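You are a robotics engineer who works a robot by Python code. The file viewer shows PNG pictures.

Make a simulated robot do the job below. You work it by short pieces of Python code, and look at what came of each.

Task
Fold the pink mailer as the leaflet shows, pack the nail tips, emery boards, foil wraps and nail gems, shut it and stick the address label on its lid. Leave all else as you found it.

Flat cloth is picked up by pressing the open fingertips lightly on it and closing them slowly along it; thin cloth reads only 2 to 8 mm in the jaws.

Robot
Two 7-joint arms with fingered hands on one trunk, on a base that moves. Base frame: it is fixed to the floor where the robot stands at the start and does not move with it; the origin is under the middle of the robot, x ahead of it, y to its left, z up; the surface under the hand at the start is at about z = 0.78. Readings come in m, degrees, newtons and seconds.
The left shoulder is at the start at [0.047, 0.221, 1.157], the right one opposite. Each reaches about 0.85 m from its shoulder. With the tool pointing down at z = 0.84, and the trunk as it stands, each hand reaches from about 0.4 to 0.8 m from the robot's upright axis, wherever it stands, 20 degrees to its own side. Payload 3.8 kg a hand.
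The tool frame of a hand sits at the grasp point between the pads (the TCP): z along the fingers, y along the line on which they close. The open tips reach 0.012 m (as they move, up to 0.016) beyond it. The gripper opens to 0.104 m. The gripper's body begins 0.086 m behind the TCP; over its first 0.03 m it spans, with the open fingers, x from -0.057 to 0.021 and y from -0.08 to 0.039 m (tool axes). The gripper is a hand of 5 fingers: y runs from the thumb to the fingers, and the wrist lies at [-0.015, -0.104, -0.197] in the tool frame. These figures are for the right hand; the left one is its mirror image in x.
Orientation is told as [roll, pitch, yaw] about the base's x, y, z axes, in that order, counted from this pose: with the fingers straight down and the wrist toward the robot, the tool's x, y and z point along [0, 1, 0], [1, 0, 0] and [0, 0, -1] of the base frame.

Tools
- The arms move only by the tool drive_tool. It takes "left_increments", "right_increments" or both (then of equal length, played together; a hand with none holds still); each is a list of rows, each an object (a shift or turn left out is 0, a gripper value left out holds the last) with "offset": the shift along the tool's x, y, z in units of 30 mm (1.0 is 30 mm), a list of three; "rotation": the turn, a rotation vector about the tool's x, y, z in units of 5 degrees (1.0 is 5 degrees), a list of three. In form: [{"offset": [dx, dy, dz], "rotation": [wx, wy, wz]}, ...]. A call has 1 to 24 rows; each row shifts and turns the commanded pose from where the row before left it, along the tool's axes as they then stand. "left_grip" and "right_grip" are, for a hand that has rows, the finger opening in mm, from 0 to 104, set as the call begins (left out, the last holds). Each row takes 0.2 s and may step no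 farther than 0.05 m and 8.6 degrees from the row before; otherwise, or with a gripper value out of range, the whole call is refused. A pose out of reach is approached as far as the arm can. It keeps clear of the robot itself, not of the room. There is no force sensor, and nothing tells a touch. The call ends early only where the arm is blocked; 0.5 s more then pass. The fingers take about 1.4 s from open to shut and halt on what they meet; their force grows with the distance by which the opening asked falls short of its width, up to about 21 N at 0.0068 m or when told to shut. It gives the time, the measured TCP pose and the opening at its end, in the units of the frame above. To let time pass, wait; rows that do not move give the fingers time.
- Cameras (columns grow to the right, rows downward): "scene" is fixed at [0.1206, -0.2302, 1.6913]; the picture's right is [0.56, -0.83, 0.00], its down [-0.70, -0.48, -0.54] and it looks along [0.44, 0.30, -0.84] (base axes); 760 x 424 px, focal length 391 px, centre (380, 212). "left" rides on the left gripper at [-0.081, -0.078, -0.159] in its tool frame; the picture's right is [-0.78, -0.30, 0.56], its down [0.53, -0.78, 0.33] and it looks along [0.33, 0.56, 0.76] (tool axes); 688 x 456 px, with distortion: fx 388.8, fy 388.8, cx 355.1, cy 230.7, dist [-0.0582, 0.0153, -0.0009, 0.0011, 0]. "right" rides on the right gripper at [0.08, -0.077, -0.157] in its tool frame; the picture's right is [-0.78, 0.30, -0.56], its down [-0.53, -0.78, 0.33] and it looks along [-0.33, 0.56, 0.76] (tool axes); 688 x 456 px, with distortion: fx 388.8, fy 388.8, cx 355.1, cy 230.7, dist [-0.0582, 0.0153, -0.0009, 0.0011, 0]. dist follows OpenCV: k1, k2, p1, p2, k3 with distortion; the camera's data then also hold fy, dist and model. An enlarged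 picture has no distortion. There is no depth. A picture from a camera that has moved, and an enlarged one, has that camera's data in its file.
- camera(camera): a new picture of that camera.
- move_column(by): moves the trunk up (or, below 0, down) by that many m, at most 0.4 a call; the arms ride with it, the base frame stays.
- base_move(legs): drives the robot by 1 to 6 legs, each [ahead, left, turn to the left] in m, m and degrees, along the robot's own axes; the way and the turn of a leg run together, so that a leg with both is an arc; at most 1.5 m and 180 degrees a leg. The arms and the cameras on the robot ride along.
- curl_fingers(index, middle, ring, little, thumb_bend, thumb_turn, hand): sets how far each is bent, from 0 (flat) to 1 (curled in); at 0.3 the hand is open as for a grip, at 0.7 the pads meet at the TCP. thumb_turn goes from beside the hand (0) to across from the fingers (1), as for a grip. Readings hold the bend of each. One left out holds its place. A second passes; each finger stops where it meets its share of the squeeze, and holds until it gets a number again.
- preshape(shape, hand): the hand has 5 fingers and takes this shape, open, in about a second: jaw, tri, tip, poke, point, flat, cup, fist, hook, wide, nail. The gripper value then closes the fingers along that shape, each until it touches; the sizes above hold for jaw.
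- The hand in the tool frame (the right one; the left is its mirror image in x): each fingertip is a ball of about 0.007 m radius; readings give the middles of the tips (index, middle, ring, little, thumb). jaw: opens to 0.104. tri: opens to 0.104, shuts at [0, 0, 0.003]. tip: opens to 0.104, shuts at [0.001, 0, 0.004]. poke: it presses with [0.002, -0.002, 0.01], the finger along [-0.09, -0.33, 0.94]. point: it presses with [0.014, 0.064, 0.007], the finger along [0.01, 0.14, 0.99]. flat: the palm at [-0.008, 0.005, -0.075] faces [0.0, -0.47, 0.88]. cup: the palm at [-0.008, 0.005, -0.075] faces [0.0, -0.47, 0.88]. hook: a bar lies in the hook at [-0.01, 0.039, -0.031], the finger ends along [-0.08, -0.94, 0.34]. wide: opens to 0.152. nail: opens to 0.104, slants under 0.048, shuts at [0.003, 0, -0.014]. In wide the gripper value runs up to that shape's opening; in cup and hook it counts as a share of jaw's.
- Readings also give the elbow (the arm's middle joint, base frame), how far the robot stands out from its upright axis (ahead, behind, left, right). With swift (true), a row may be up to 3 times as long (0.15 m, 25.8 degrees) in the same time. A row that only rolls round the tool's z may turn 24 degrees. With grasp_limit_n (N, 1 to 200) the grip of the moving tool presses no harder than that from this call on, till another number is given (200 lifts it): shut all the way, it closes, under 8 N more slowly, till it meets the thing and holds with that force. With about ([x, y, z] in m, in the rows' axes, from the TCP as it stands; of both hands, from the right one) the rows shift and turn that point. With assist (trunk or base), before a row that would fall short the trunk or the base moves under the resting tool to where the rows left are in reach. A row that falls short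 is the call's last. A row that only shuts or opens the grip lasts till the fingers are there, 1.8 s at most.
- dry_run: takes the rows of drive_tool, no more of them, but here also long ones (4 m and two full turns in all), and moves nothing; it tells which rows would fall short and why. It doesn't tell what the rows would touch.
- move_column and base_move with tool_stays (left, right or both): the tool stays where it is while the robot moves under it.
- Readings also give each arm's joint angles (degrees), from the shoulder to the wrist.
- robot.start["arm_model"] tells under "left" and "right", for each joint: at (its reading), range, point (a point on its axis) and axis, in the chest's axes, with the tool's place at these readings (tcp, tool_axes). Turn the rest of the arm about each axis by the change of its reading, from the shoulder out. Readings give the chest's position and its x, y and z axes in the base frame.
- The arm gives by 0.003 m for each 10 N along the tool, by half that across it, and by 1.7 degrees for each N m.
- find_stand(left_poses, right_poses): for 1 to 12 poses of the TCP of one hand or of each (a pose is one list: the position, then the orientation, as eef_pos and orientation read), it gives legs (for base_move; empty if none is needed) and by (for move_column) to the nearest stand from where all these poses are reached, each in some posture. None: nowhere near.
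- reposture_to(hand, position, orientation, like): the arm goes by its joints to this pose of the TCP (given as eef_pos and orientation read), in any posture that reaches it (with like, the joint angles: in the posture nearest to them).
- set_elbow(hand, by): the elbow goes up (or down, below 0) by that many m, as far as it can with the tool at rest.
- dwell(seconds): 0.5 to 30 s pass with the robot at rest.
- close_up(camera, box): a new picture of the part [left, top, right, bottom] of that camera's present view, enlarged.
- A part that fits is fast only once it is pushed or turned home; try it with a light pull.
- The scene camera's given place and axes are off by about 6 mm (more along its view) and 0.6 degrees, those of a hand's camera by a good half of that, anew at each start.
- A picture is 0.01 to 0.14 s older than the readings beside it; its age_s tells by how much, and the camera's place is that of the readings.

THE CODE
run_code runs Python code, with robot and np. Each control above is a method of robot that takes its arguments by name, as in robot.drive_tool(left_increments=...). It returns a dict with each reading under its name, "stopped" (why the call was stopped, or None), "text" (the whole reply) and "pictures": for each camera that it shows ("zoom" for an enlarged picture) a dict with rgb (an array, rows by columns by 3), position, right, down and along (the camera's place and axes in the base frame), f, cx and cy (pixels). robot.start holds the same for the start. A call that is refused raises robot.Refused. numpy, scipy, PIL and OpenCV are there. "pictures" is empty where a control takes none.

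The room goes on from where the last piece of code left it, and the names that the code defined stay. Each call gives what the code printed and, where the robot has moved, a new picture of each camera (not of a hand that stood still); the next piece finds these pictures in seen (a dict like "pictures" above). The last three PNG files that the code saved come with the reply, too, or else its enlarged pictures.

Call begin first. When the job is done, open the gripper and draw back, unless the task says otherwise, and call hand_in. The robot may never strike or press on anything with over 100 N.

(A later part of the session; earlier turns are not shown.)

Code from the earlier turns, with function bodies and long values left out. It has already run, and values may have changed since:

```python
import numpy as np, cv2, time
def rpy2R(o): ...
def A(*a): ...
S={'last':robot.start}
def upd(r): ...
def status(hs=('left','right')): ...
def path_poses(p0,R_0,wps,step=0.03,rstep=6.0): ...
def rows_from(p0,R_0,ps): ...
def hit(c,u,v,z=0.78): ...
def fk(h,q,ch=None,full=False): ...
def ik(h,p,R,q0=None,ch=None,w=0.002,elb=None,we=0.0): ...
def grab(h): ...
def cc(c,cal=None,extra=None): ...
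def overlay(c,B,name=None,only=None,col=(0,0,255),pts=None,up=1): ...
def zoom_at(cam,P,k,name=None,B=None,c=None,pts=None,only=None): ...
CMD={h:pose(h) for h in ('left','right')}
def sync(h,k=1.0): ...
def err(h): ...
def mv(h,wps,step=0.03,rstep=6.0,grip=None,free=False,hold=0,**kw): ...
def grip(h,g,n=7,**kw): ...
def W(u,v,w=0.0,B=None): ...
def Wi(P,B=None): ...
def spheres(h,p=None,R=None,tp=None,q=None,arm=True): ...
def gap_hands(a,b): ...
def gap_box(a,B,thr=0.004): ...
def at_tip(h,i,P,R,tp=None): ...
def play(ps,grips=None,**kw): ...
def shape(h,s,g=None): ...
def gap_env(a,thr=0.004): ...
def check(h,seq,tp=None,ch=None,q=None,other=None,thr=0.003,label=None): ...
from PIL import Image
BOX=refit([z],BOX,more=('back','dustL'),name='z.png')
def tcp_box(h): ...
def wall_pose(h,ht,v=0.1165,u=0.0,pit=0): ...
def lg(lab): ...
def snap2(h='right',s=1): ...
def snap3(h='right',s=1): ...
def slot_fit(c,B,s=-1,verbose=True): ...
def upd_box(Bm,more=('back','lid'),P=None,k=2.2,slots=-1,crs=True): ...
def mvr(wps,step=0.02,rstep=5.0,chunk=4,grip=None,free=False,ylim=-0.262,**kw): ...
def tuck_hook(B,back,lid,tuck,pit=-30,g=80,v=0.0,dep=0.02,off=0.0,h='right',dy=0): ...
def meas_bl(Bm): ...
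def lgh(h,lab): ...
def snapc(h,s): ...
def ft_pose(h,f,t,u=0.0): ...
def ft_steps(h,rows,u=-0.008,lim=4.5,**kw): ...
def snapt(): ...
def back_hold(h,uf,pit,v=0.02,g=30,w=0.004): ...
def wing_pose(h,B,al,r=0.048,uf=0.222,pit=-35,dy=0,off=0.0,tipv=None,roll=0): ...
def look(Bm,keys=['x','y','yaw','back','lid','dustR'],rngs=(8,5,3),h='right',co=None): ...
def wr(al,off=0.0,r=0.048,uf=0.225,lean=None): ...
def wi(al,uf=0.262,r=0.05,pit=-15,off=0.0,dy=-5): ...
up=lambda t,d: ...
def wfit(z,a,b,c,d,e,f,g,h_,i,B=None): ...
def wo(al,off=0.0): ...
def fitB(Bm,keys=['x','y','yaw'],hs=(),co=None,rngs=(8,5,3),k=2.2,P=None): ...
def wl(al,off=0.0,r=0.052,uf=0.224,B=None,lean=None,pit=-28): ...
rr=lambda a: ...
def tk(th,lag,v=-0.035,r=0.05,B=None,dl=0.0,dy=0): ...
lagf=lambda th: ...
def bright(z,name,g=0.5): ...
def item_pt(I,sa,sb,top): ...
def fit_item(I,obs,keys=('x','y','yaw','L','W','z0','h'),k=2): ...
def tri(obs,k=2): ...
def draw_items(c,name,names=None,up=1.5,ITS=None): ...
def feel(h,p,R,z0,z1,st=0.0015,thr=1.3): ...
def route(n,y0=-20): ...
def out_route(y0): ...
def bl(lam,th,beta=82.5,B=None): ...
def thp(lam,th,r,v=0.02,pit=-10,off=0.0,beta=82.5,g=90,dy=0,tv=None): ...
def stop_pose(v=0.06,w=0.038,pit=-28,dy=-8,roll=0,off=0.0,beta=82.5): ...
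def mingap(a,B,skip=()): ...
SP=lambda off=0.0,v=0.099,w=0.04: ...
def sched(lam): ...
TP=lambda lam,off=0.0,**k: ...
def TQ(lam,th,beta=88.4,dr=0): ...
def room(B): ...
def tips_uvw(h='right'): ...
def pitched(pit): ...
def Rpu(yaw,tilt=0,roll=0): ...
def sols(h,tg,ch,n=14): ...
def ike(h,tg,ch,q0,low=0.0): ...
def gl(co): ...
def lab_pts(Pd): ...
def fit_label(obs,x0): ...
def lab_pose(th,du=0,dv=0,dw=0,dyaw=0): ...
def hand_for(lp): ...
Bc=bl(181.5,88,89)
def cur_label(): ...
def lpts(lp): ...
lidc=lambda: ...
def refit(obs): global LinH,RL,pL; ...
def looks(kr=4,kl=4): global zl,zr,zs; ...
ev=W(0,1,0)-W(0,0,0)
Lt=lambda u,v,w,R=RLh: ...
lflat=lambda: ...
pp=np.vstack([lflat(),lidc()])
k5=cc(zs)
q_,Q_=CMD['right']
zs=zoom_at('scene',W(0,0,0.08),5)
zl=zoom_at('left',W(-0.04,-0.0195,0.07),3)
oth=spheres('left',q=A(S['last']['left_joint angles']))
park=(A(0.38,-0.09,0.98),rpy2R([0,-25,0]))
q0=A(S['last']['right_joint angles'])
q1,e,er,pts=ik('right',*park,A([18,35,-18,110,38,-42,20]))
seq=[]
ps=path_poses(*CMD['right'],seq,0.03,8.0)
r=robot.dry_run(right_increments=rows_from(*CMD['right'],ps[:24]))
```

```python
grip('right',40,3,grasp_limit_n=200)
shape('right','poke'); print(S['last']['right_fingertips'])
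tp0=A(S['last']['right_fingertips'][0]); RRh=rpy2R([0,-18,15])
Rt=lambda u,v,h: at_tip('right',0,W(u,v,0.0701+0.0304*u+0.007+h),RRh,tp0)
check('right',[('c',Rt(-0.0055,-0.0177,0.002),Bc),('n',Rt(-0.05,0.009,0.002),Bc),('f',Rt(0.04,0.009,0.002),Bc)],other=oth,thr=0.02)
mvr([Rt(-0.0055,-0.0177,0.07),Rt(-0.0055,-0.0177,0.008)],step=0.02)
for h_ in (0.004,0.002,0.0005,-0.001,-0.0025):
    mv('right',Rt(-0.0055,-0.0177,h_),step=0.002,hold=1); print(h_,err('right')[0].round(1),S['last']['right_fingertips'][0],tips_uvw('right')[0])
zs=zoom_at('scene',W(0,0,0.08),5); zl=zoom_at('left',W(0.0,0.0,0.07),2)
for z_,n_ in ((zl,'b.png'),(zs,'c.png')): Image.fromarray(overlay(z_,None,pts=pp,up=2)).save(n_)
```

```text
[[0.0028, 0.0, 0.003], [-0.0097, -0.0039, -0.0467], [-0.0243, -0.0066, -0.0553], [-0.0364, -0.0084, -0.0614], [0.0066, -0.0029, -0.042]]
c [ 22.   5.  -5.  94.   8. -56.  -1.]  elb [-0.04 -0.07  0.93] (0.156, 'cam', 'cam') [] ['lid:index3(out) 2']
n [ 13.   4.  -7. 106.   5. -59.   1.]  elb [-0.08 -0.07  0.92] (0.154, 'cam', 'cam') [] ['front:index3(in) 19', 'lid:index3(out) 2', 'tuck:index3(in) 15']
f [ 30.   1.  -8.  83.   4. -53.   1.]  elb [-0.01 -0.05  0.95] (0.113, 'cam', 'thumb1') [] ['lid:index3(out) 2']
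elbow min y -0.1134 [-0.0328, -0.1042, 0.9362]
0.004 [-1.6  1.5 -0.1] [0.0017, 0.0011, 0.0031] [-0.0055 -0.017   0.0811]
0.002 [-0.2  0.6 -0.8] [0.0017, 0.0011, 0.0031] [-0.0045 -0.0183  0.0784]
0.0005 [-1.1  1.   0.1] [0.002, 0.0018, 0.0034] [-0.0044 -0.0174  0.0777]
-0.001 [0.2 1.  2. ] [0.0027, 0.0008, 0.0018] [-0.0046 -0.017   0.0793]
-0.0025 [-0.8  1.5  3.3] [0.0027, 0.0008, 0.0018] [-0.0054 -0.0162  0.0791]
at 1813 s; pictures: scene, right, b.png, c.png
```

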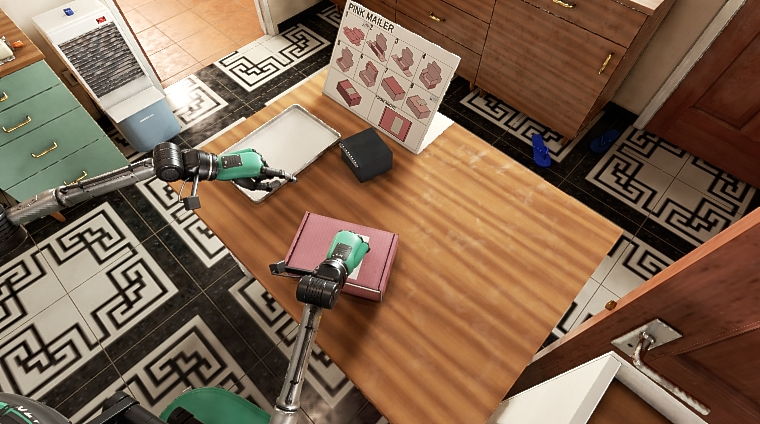

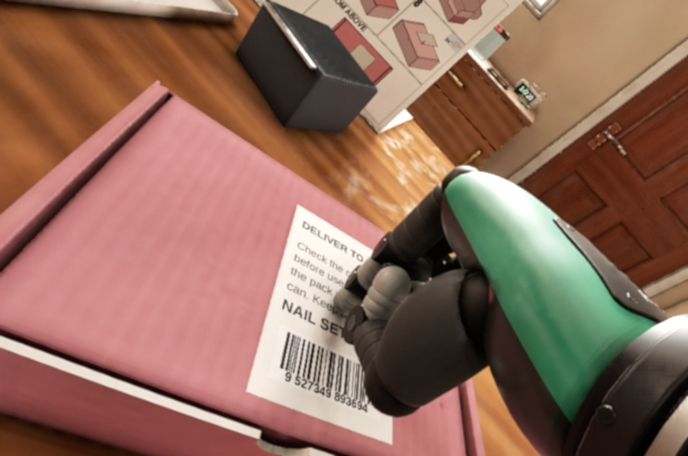

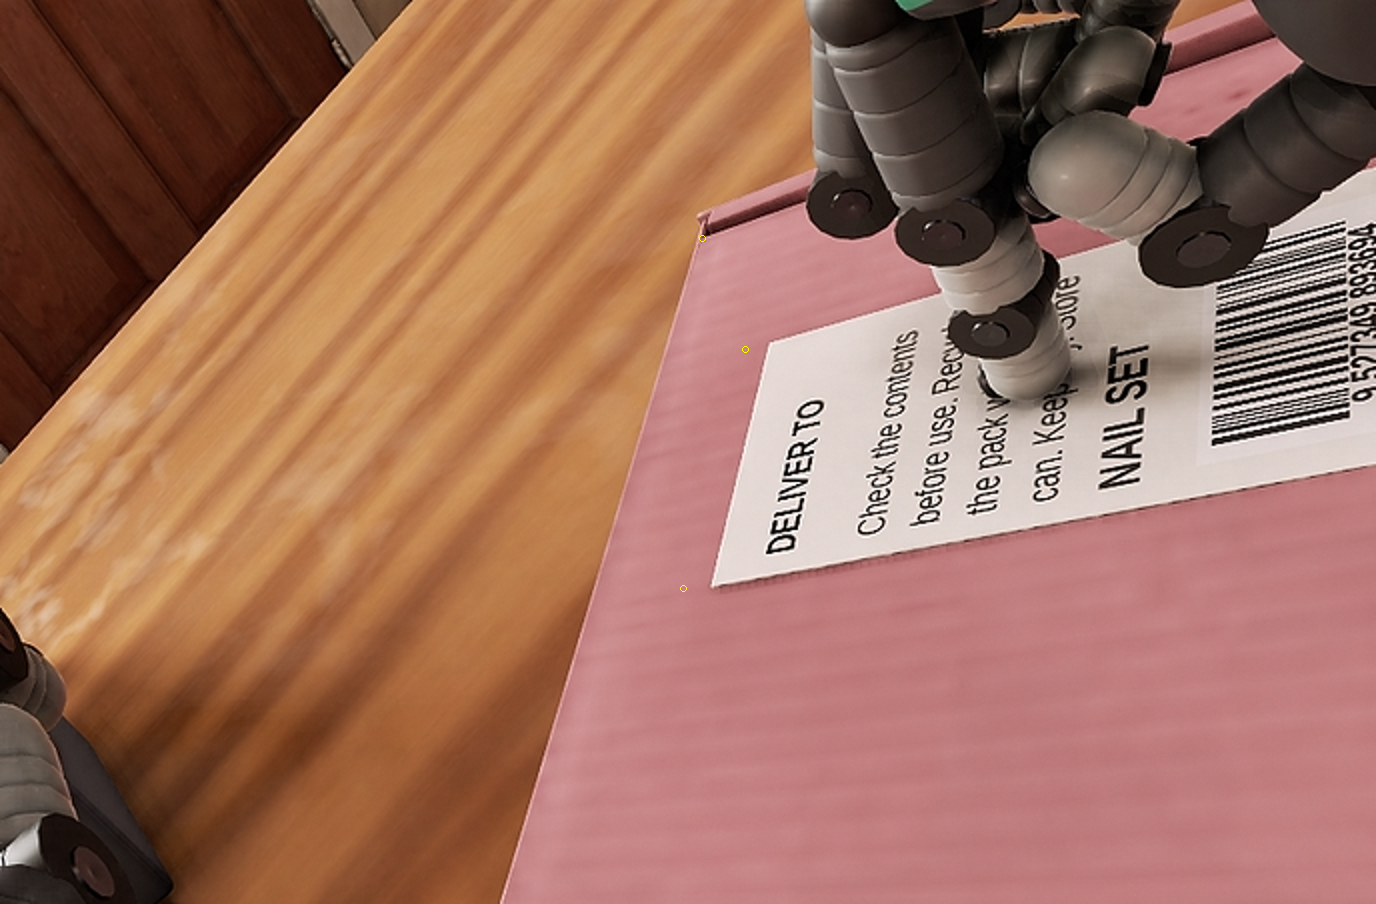

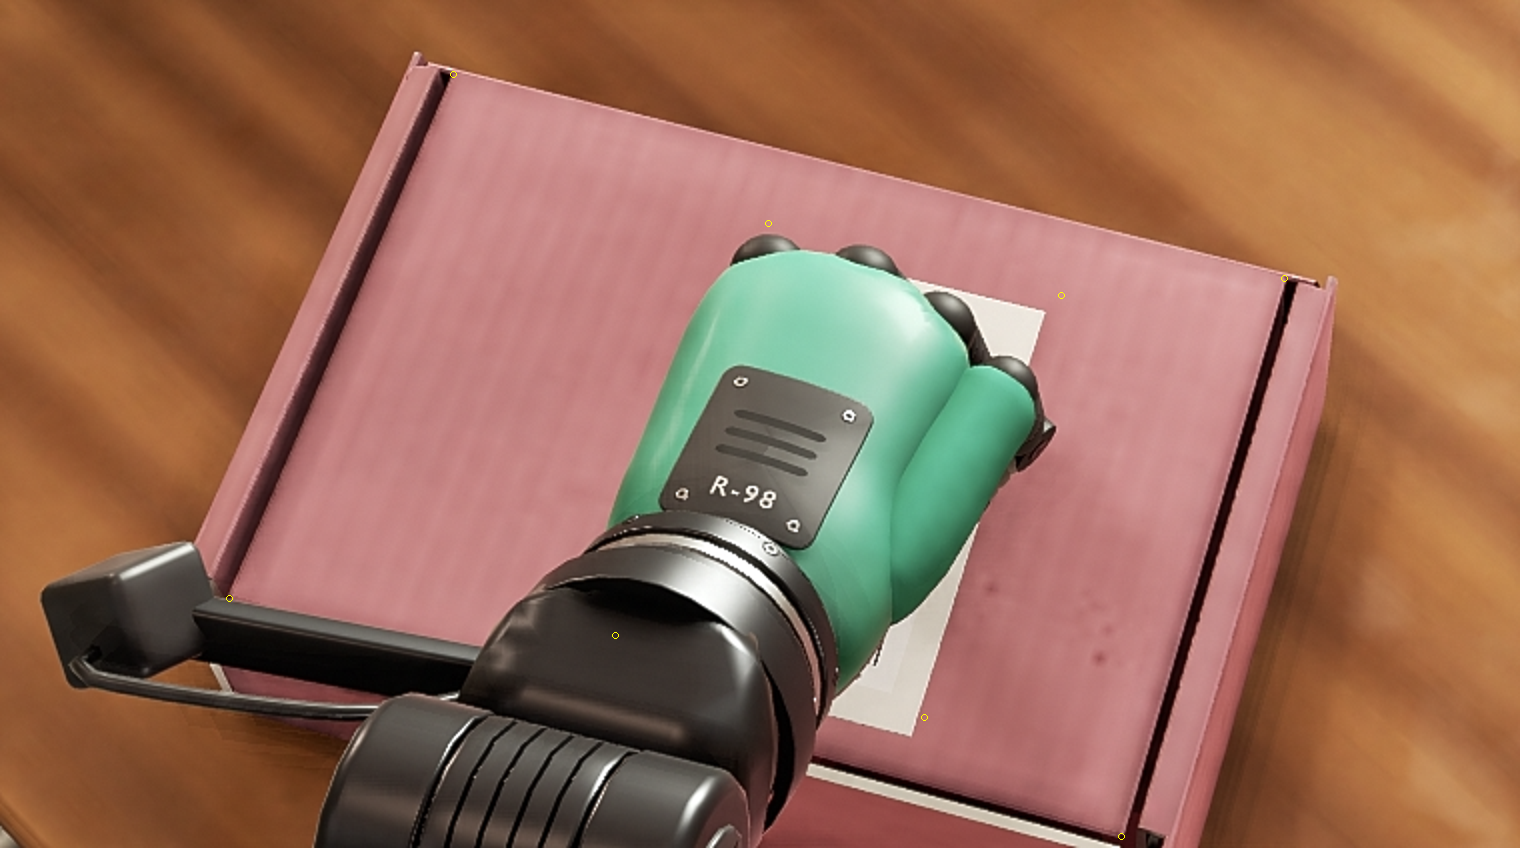

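```python
upd(robot.dwell(seconds=1.5))
mv('right',Rt(-0.0055,-0.0177,0.006),step=0.005)
us=[-0.0055+d_ for d_ in (0.047,0.0235,0,-0.0235,-0.047)]; vs=[-0.0177+d_ for d_ in (0.028,0,-0.028)]
for i,u_ in enumerate(us):
    row=[]
    for v_ in (vs if i%2==0 else vs[::-1]):
        mv('right',Rt(u_,v_,0.006),step=0.016)
        play({'right':[Rt(u_,v_,0.002),Rt(u_,v_,-0.0005),Rt(u_,v_,-0.0022)]+[Rt(u_,v_,-0.0022)]*2})
        row.append(round(float(err('right')[0][2]),1))
        mv('right',Rt(u_,v_,0.006),step=0.005)
    print(round(u_,3),row)
mvr([Rt(us[-1],vs[-1],0.06),(A(0.36,-0.10,0.96),rpy2R([0,-25,0]))],step=0.02)
zs=zoom_at('scene',W(0,0,0.06),4.2); zl=zoom_at('left',W(0.0,0.0,0.07),1.5)
for z_,n_ in ((zl,'b.png'),(zs,'c.png')): Image.fromarray(overlay(z_,None,pts=pp,up=2)).save(n_)
```

```text
0.042 [2.5, 2.0, 2.4]
0.018 [2.9, 2.3, 1.8]
-0.005 [1.9, 3.3, 2.5]
-0.029 [1.9, 2.8, 2.5]
-0.052 [2.4, 2.0, 2.2]
elbow min y -0.2058 [-0.0993, -0.2058, 0.9482]
at 1862 s; pictures: scene, right, b.png, c.png
```

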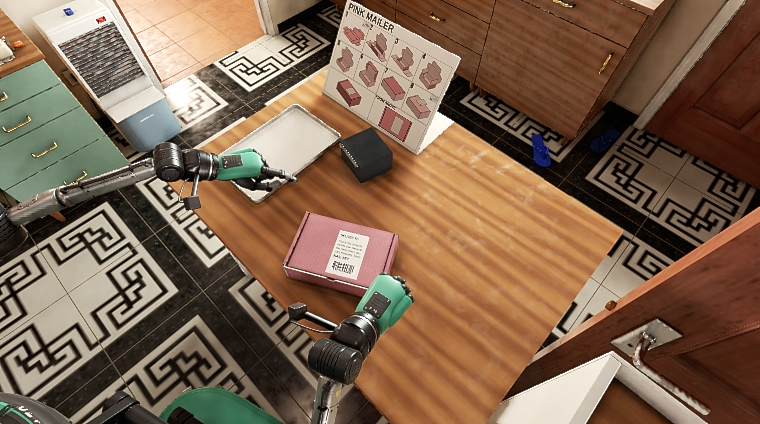

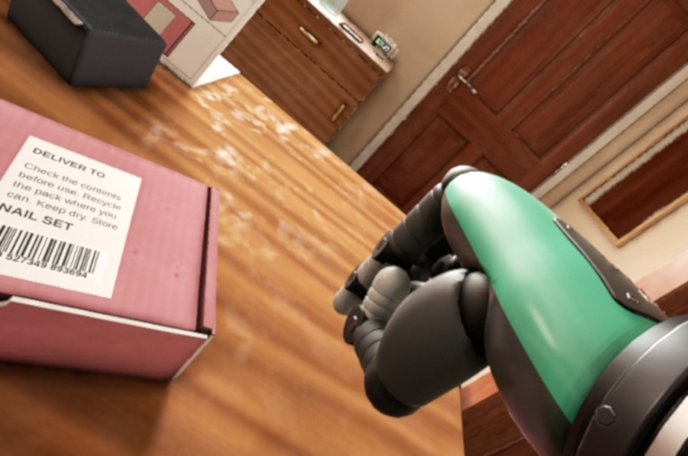

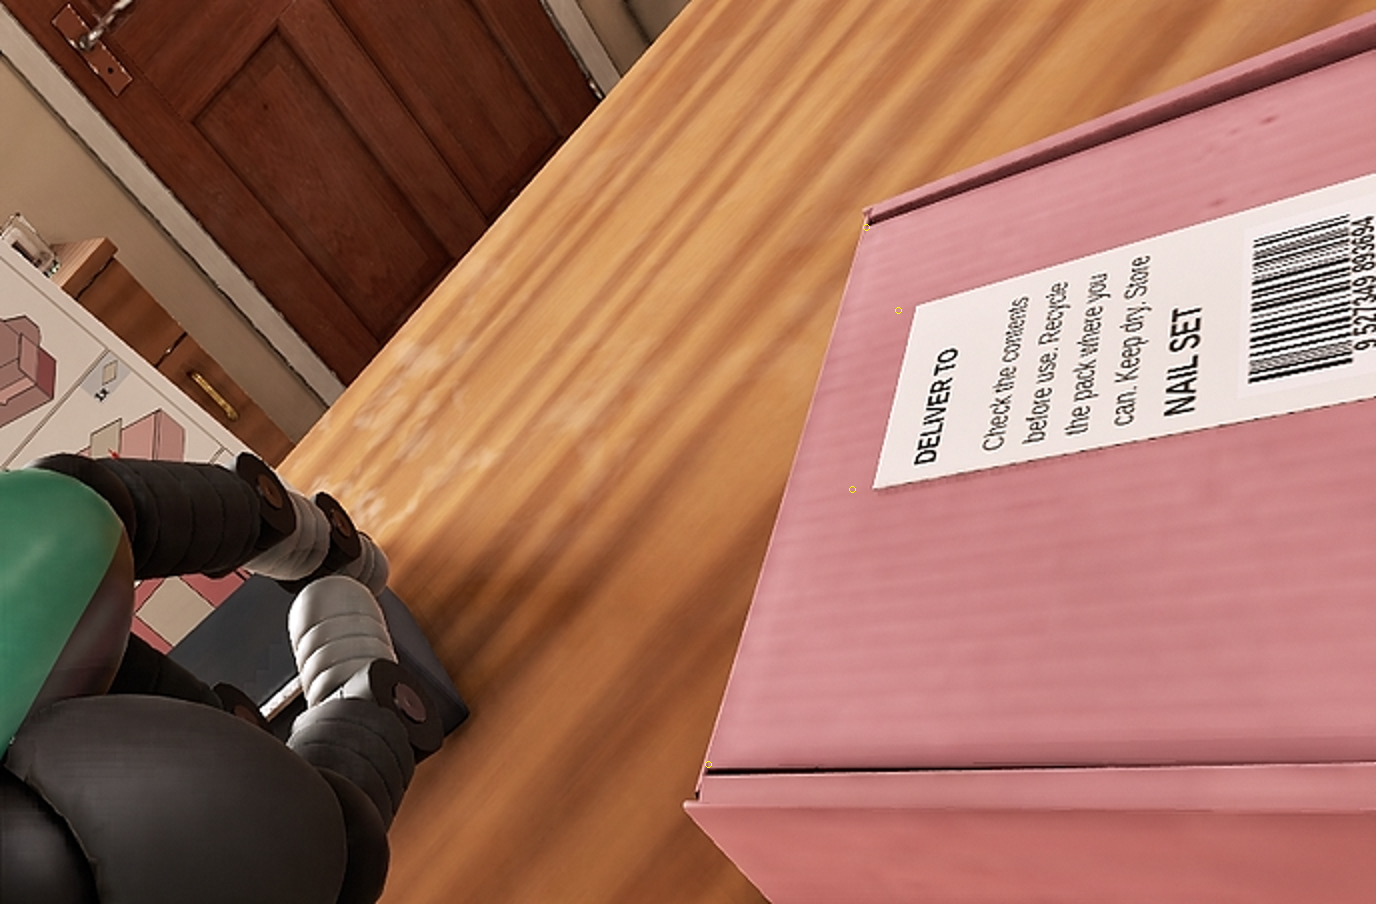

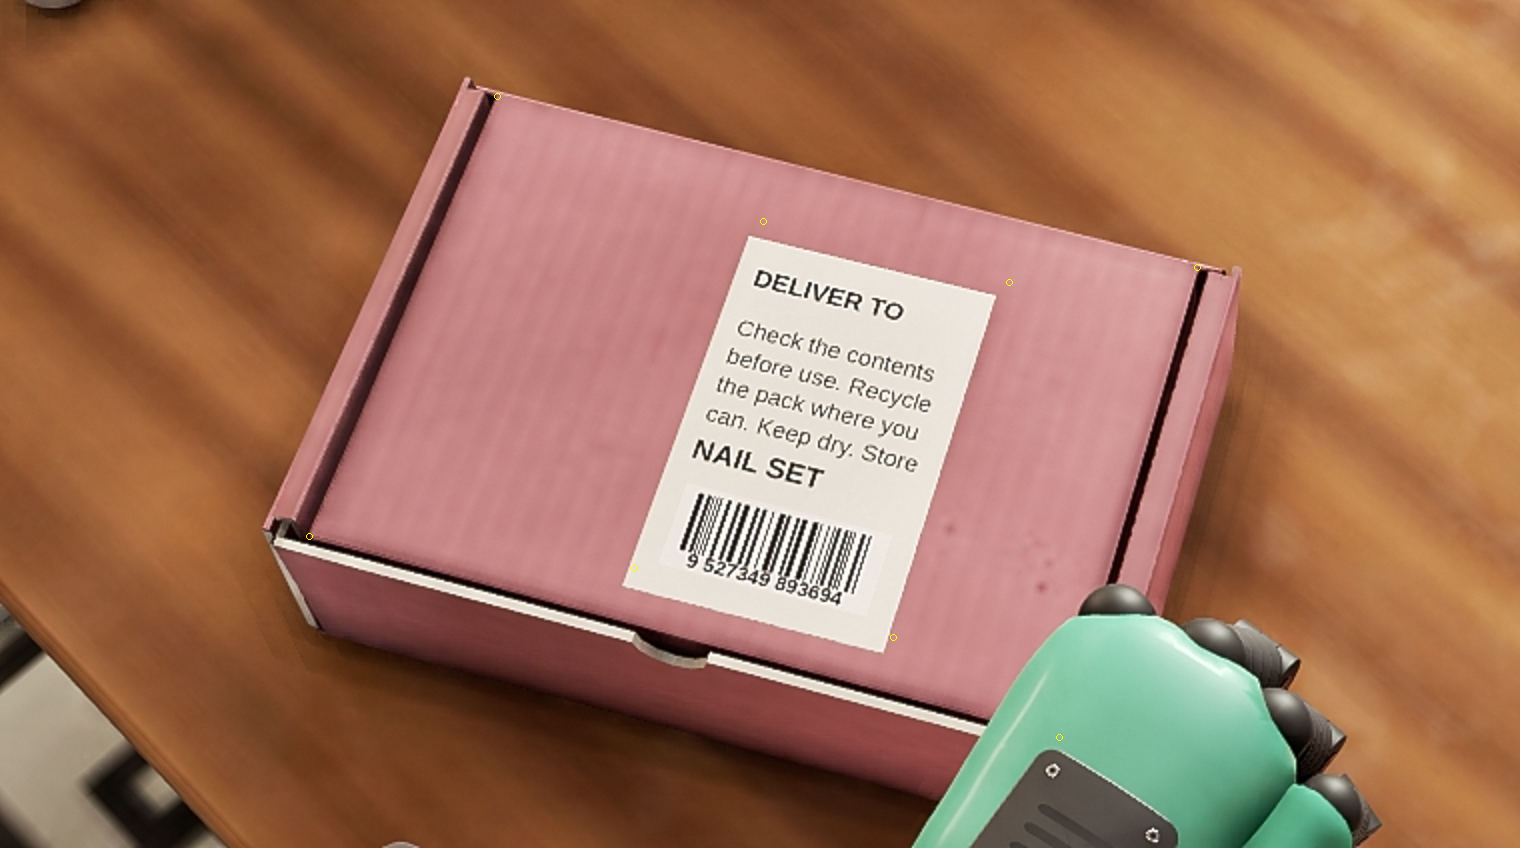

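```python
mvr([Rt(0.03,-0.0177,0.06),Rt(0.03,-0.0177,0.006)],step=0.02)
for u_ in (0.03,-0.0055,-0.041):
    mv('right',Rt(u_,-0.0177,0.006),step=0.016)
    play({'right':[Rt(u_,-0.0177,h_) for h_ in (0.002,-0.0005,-0.0025,-0.004)]+[Rt(u_,-0.0177,-0.004)]*6})
    print(u_,err('right')[0].round(1),tips_uvw('right')[0])
    mv('right',Rt(u_,-0.0177,0.006),step=0.005)
mvr([Rt(-0.041,-0.0177,0.07),(A(0.33,-0.14,0.98),rpy2R([0,-25,0]))],step=0.02)
mv('left',(A(0.36,0.36,1.0),rpy2R([0,-25,-20])))
shape('right','jaw',104); shape('left','jaw',104)
upd(robot.dwell(seconds=4))
status()
c=grab('scene'); s0=robot.start['pictures']['scene']['rgb']
Image.fromarray(np.vstack([s0,c['rgb']])).resize((1140,1272),Image.BICUBIC).save('a.png')
zs=zoom_at('scene',W(0,0,0.06),4.2); Image.fromarray(overlay(zs,None,pts=lidc(),up=2)).save('b.png')
```

```text
elbow min y -0.1764 [0.0112, -0.1204, 0.9578]
0.03 [0.9 2.  4.3] [ 0.0315 -0.0164  0.0791]
-0.0055 [0.1 2.7 3.9] [-0.0046 -0.0155  0.0776]
-0.041 [0.2 1.5 4.6] [-0.0403 -0.0166  0.0774]
elbow min y -0.2289 [-0.1287, -0.2289, 0.9606]
left [0.362, 0.3595, 0.9993] [0.3, -24.9, -20.3] open 0.1019 jaw J [60.5, 53.3, -58.9, 105.8, 45.7, -39.4, 28.8] elb [-0.0719, 0.6152, 1.0978]
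right [0.3306, -0.138, 0.9814] [0.1, -25.1, 0.2] open 0.0992 jaw J [-0.4, 33.5, 14.8, 126.8, 23.2, -62.7, 17.3] elb [-0.1289, -0.2264, 0.9586]
t 1893.3 stopped None base [-0.2178, 0.1496, 7.5] chest [-0.224, 0.151, 1.2025]
at 1893 s; pictures: scene, right, left, a.png, b.png
```

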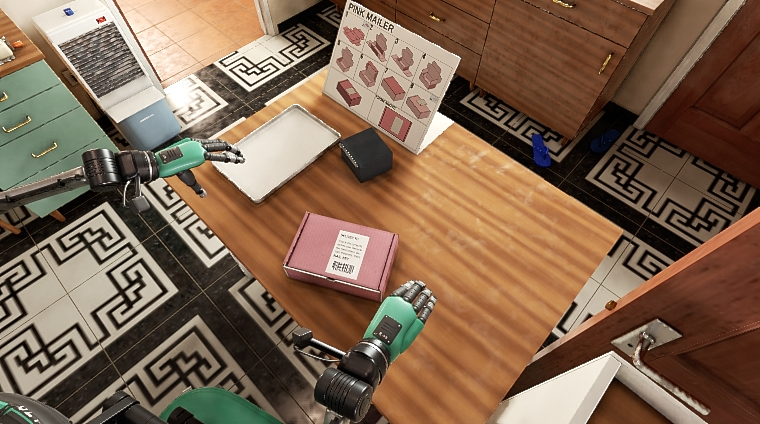

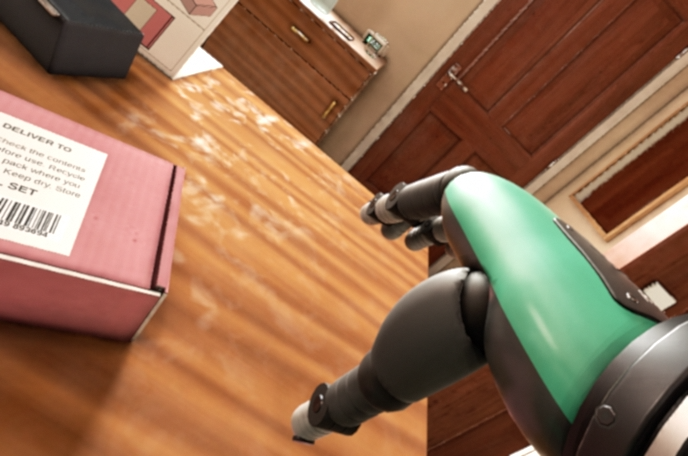

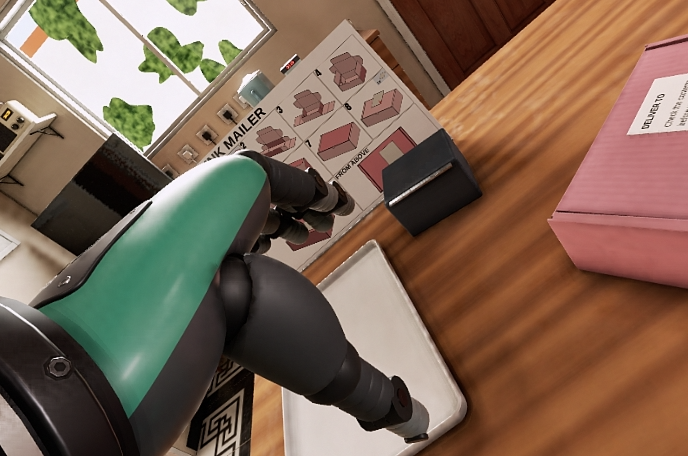

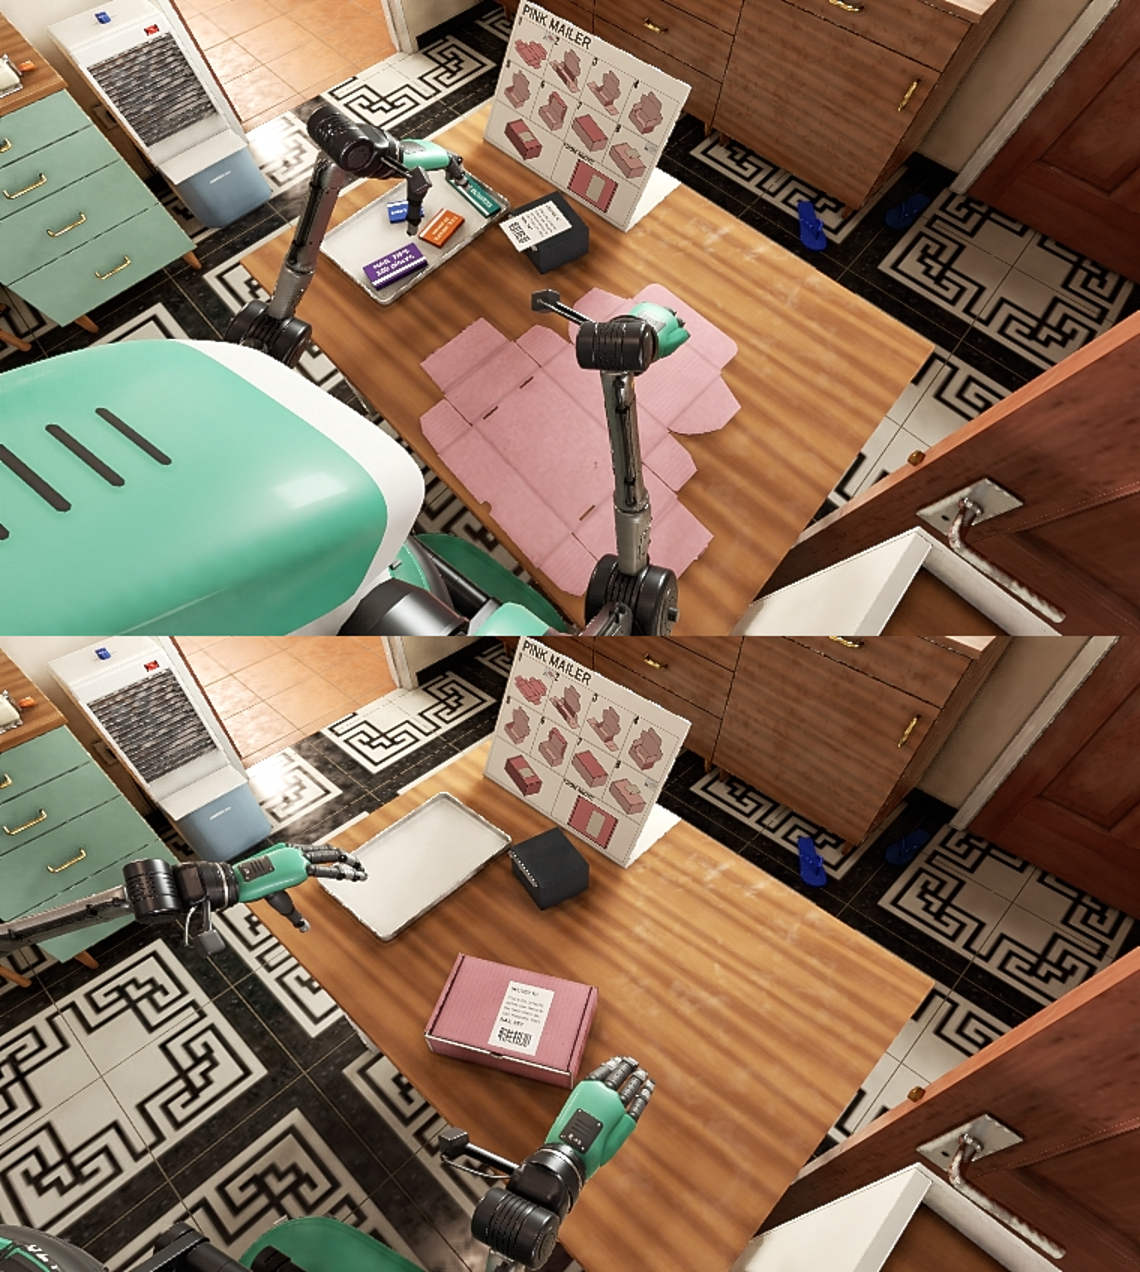

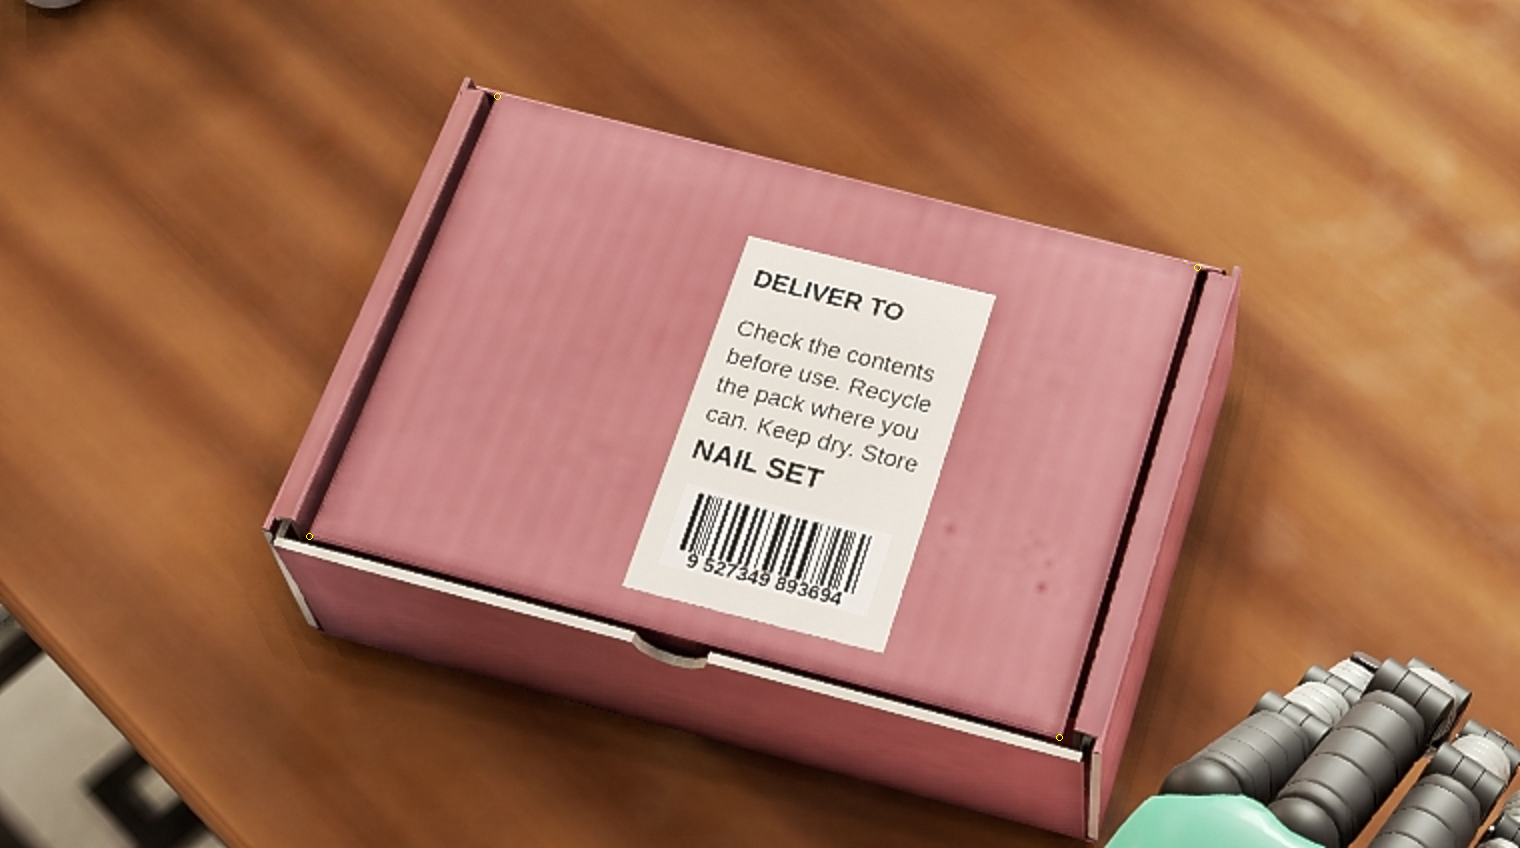

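Request:
hand_in()

```text
Handed in.
```

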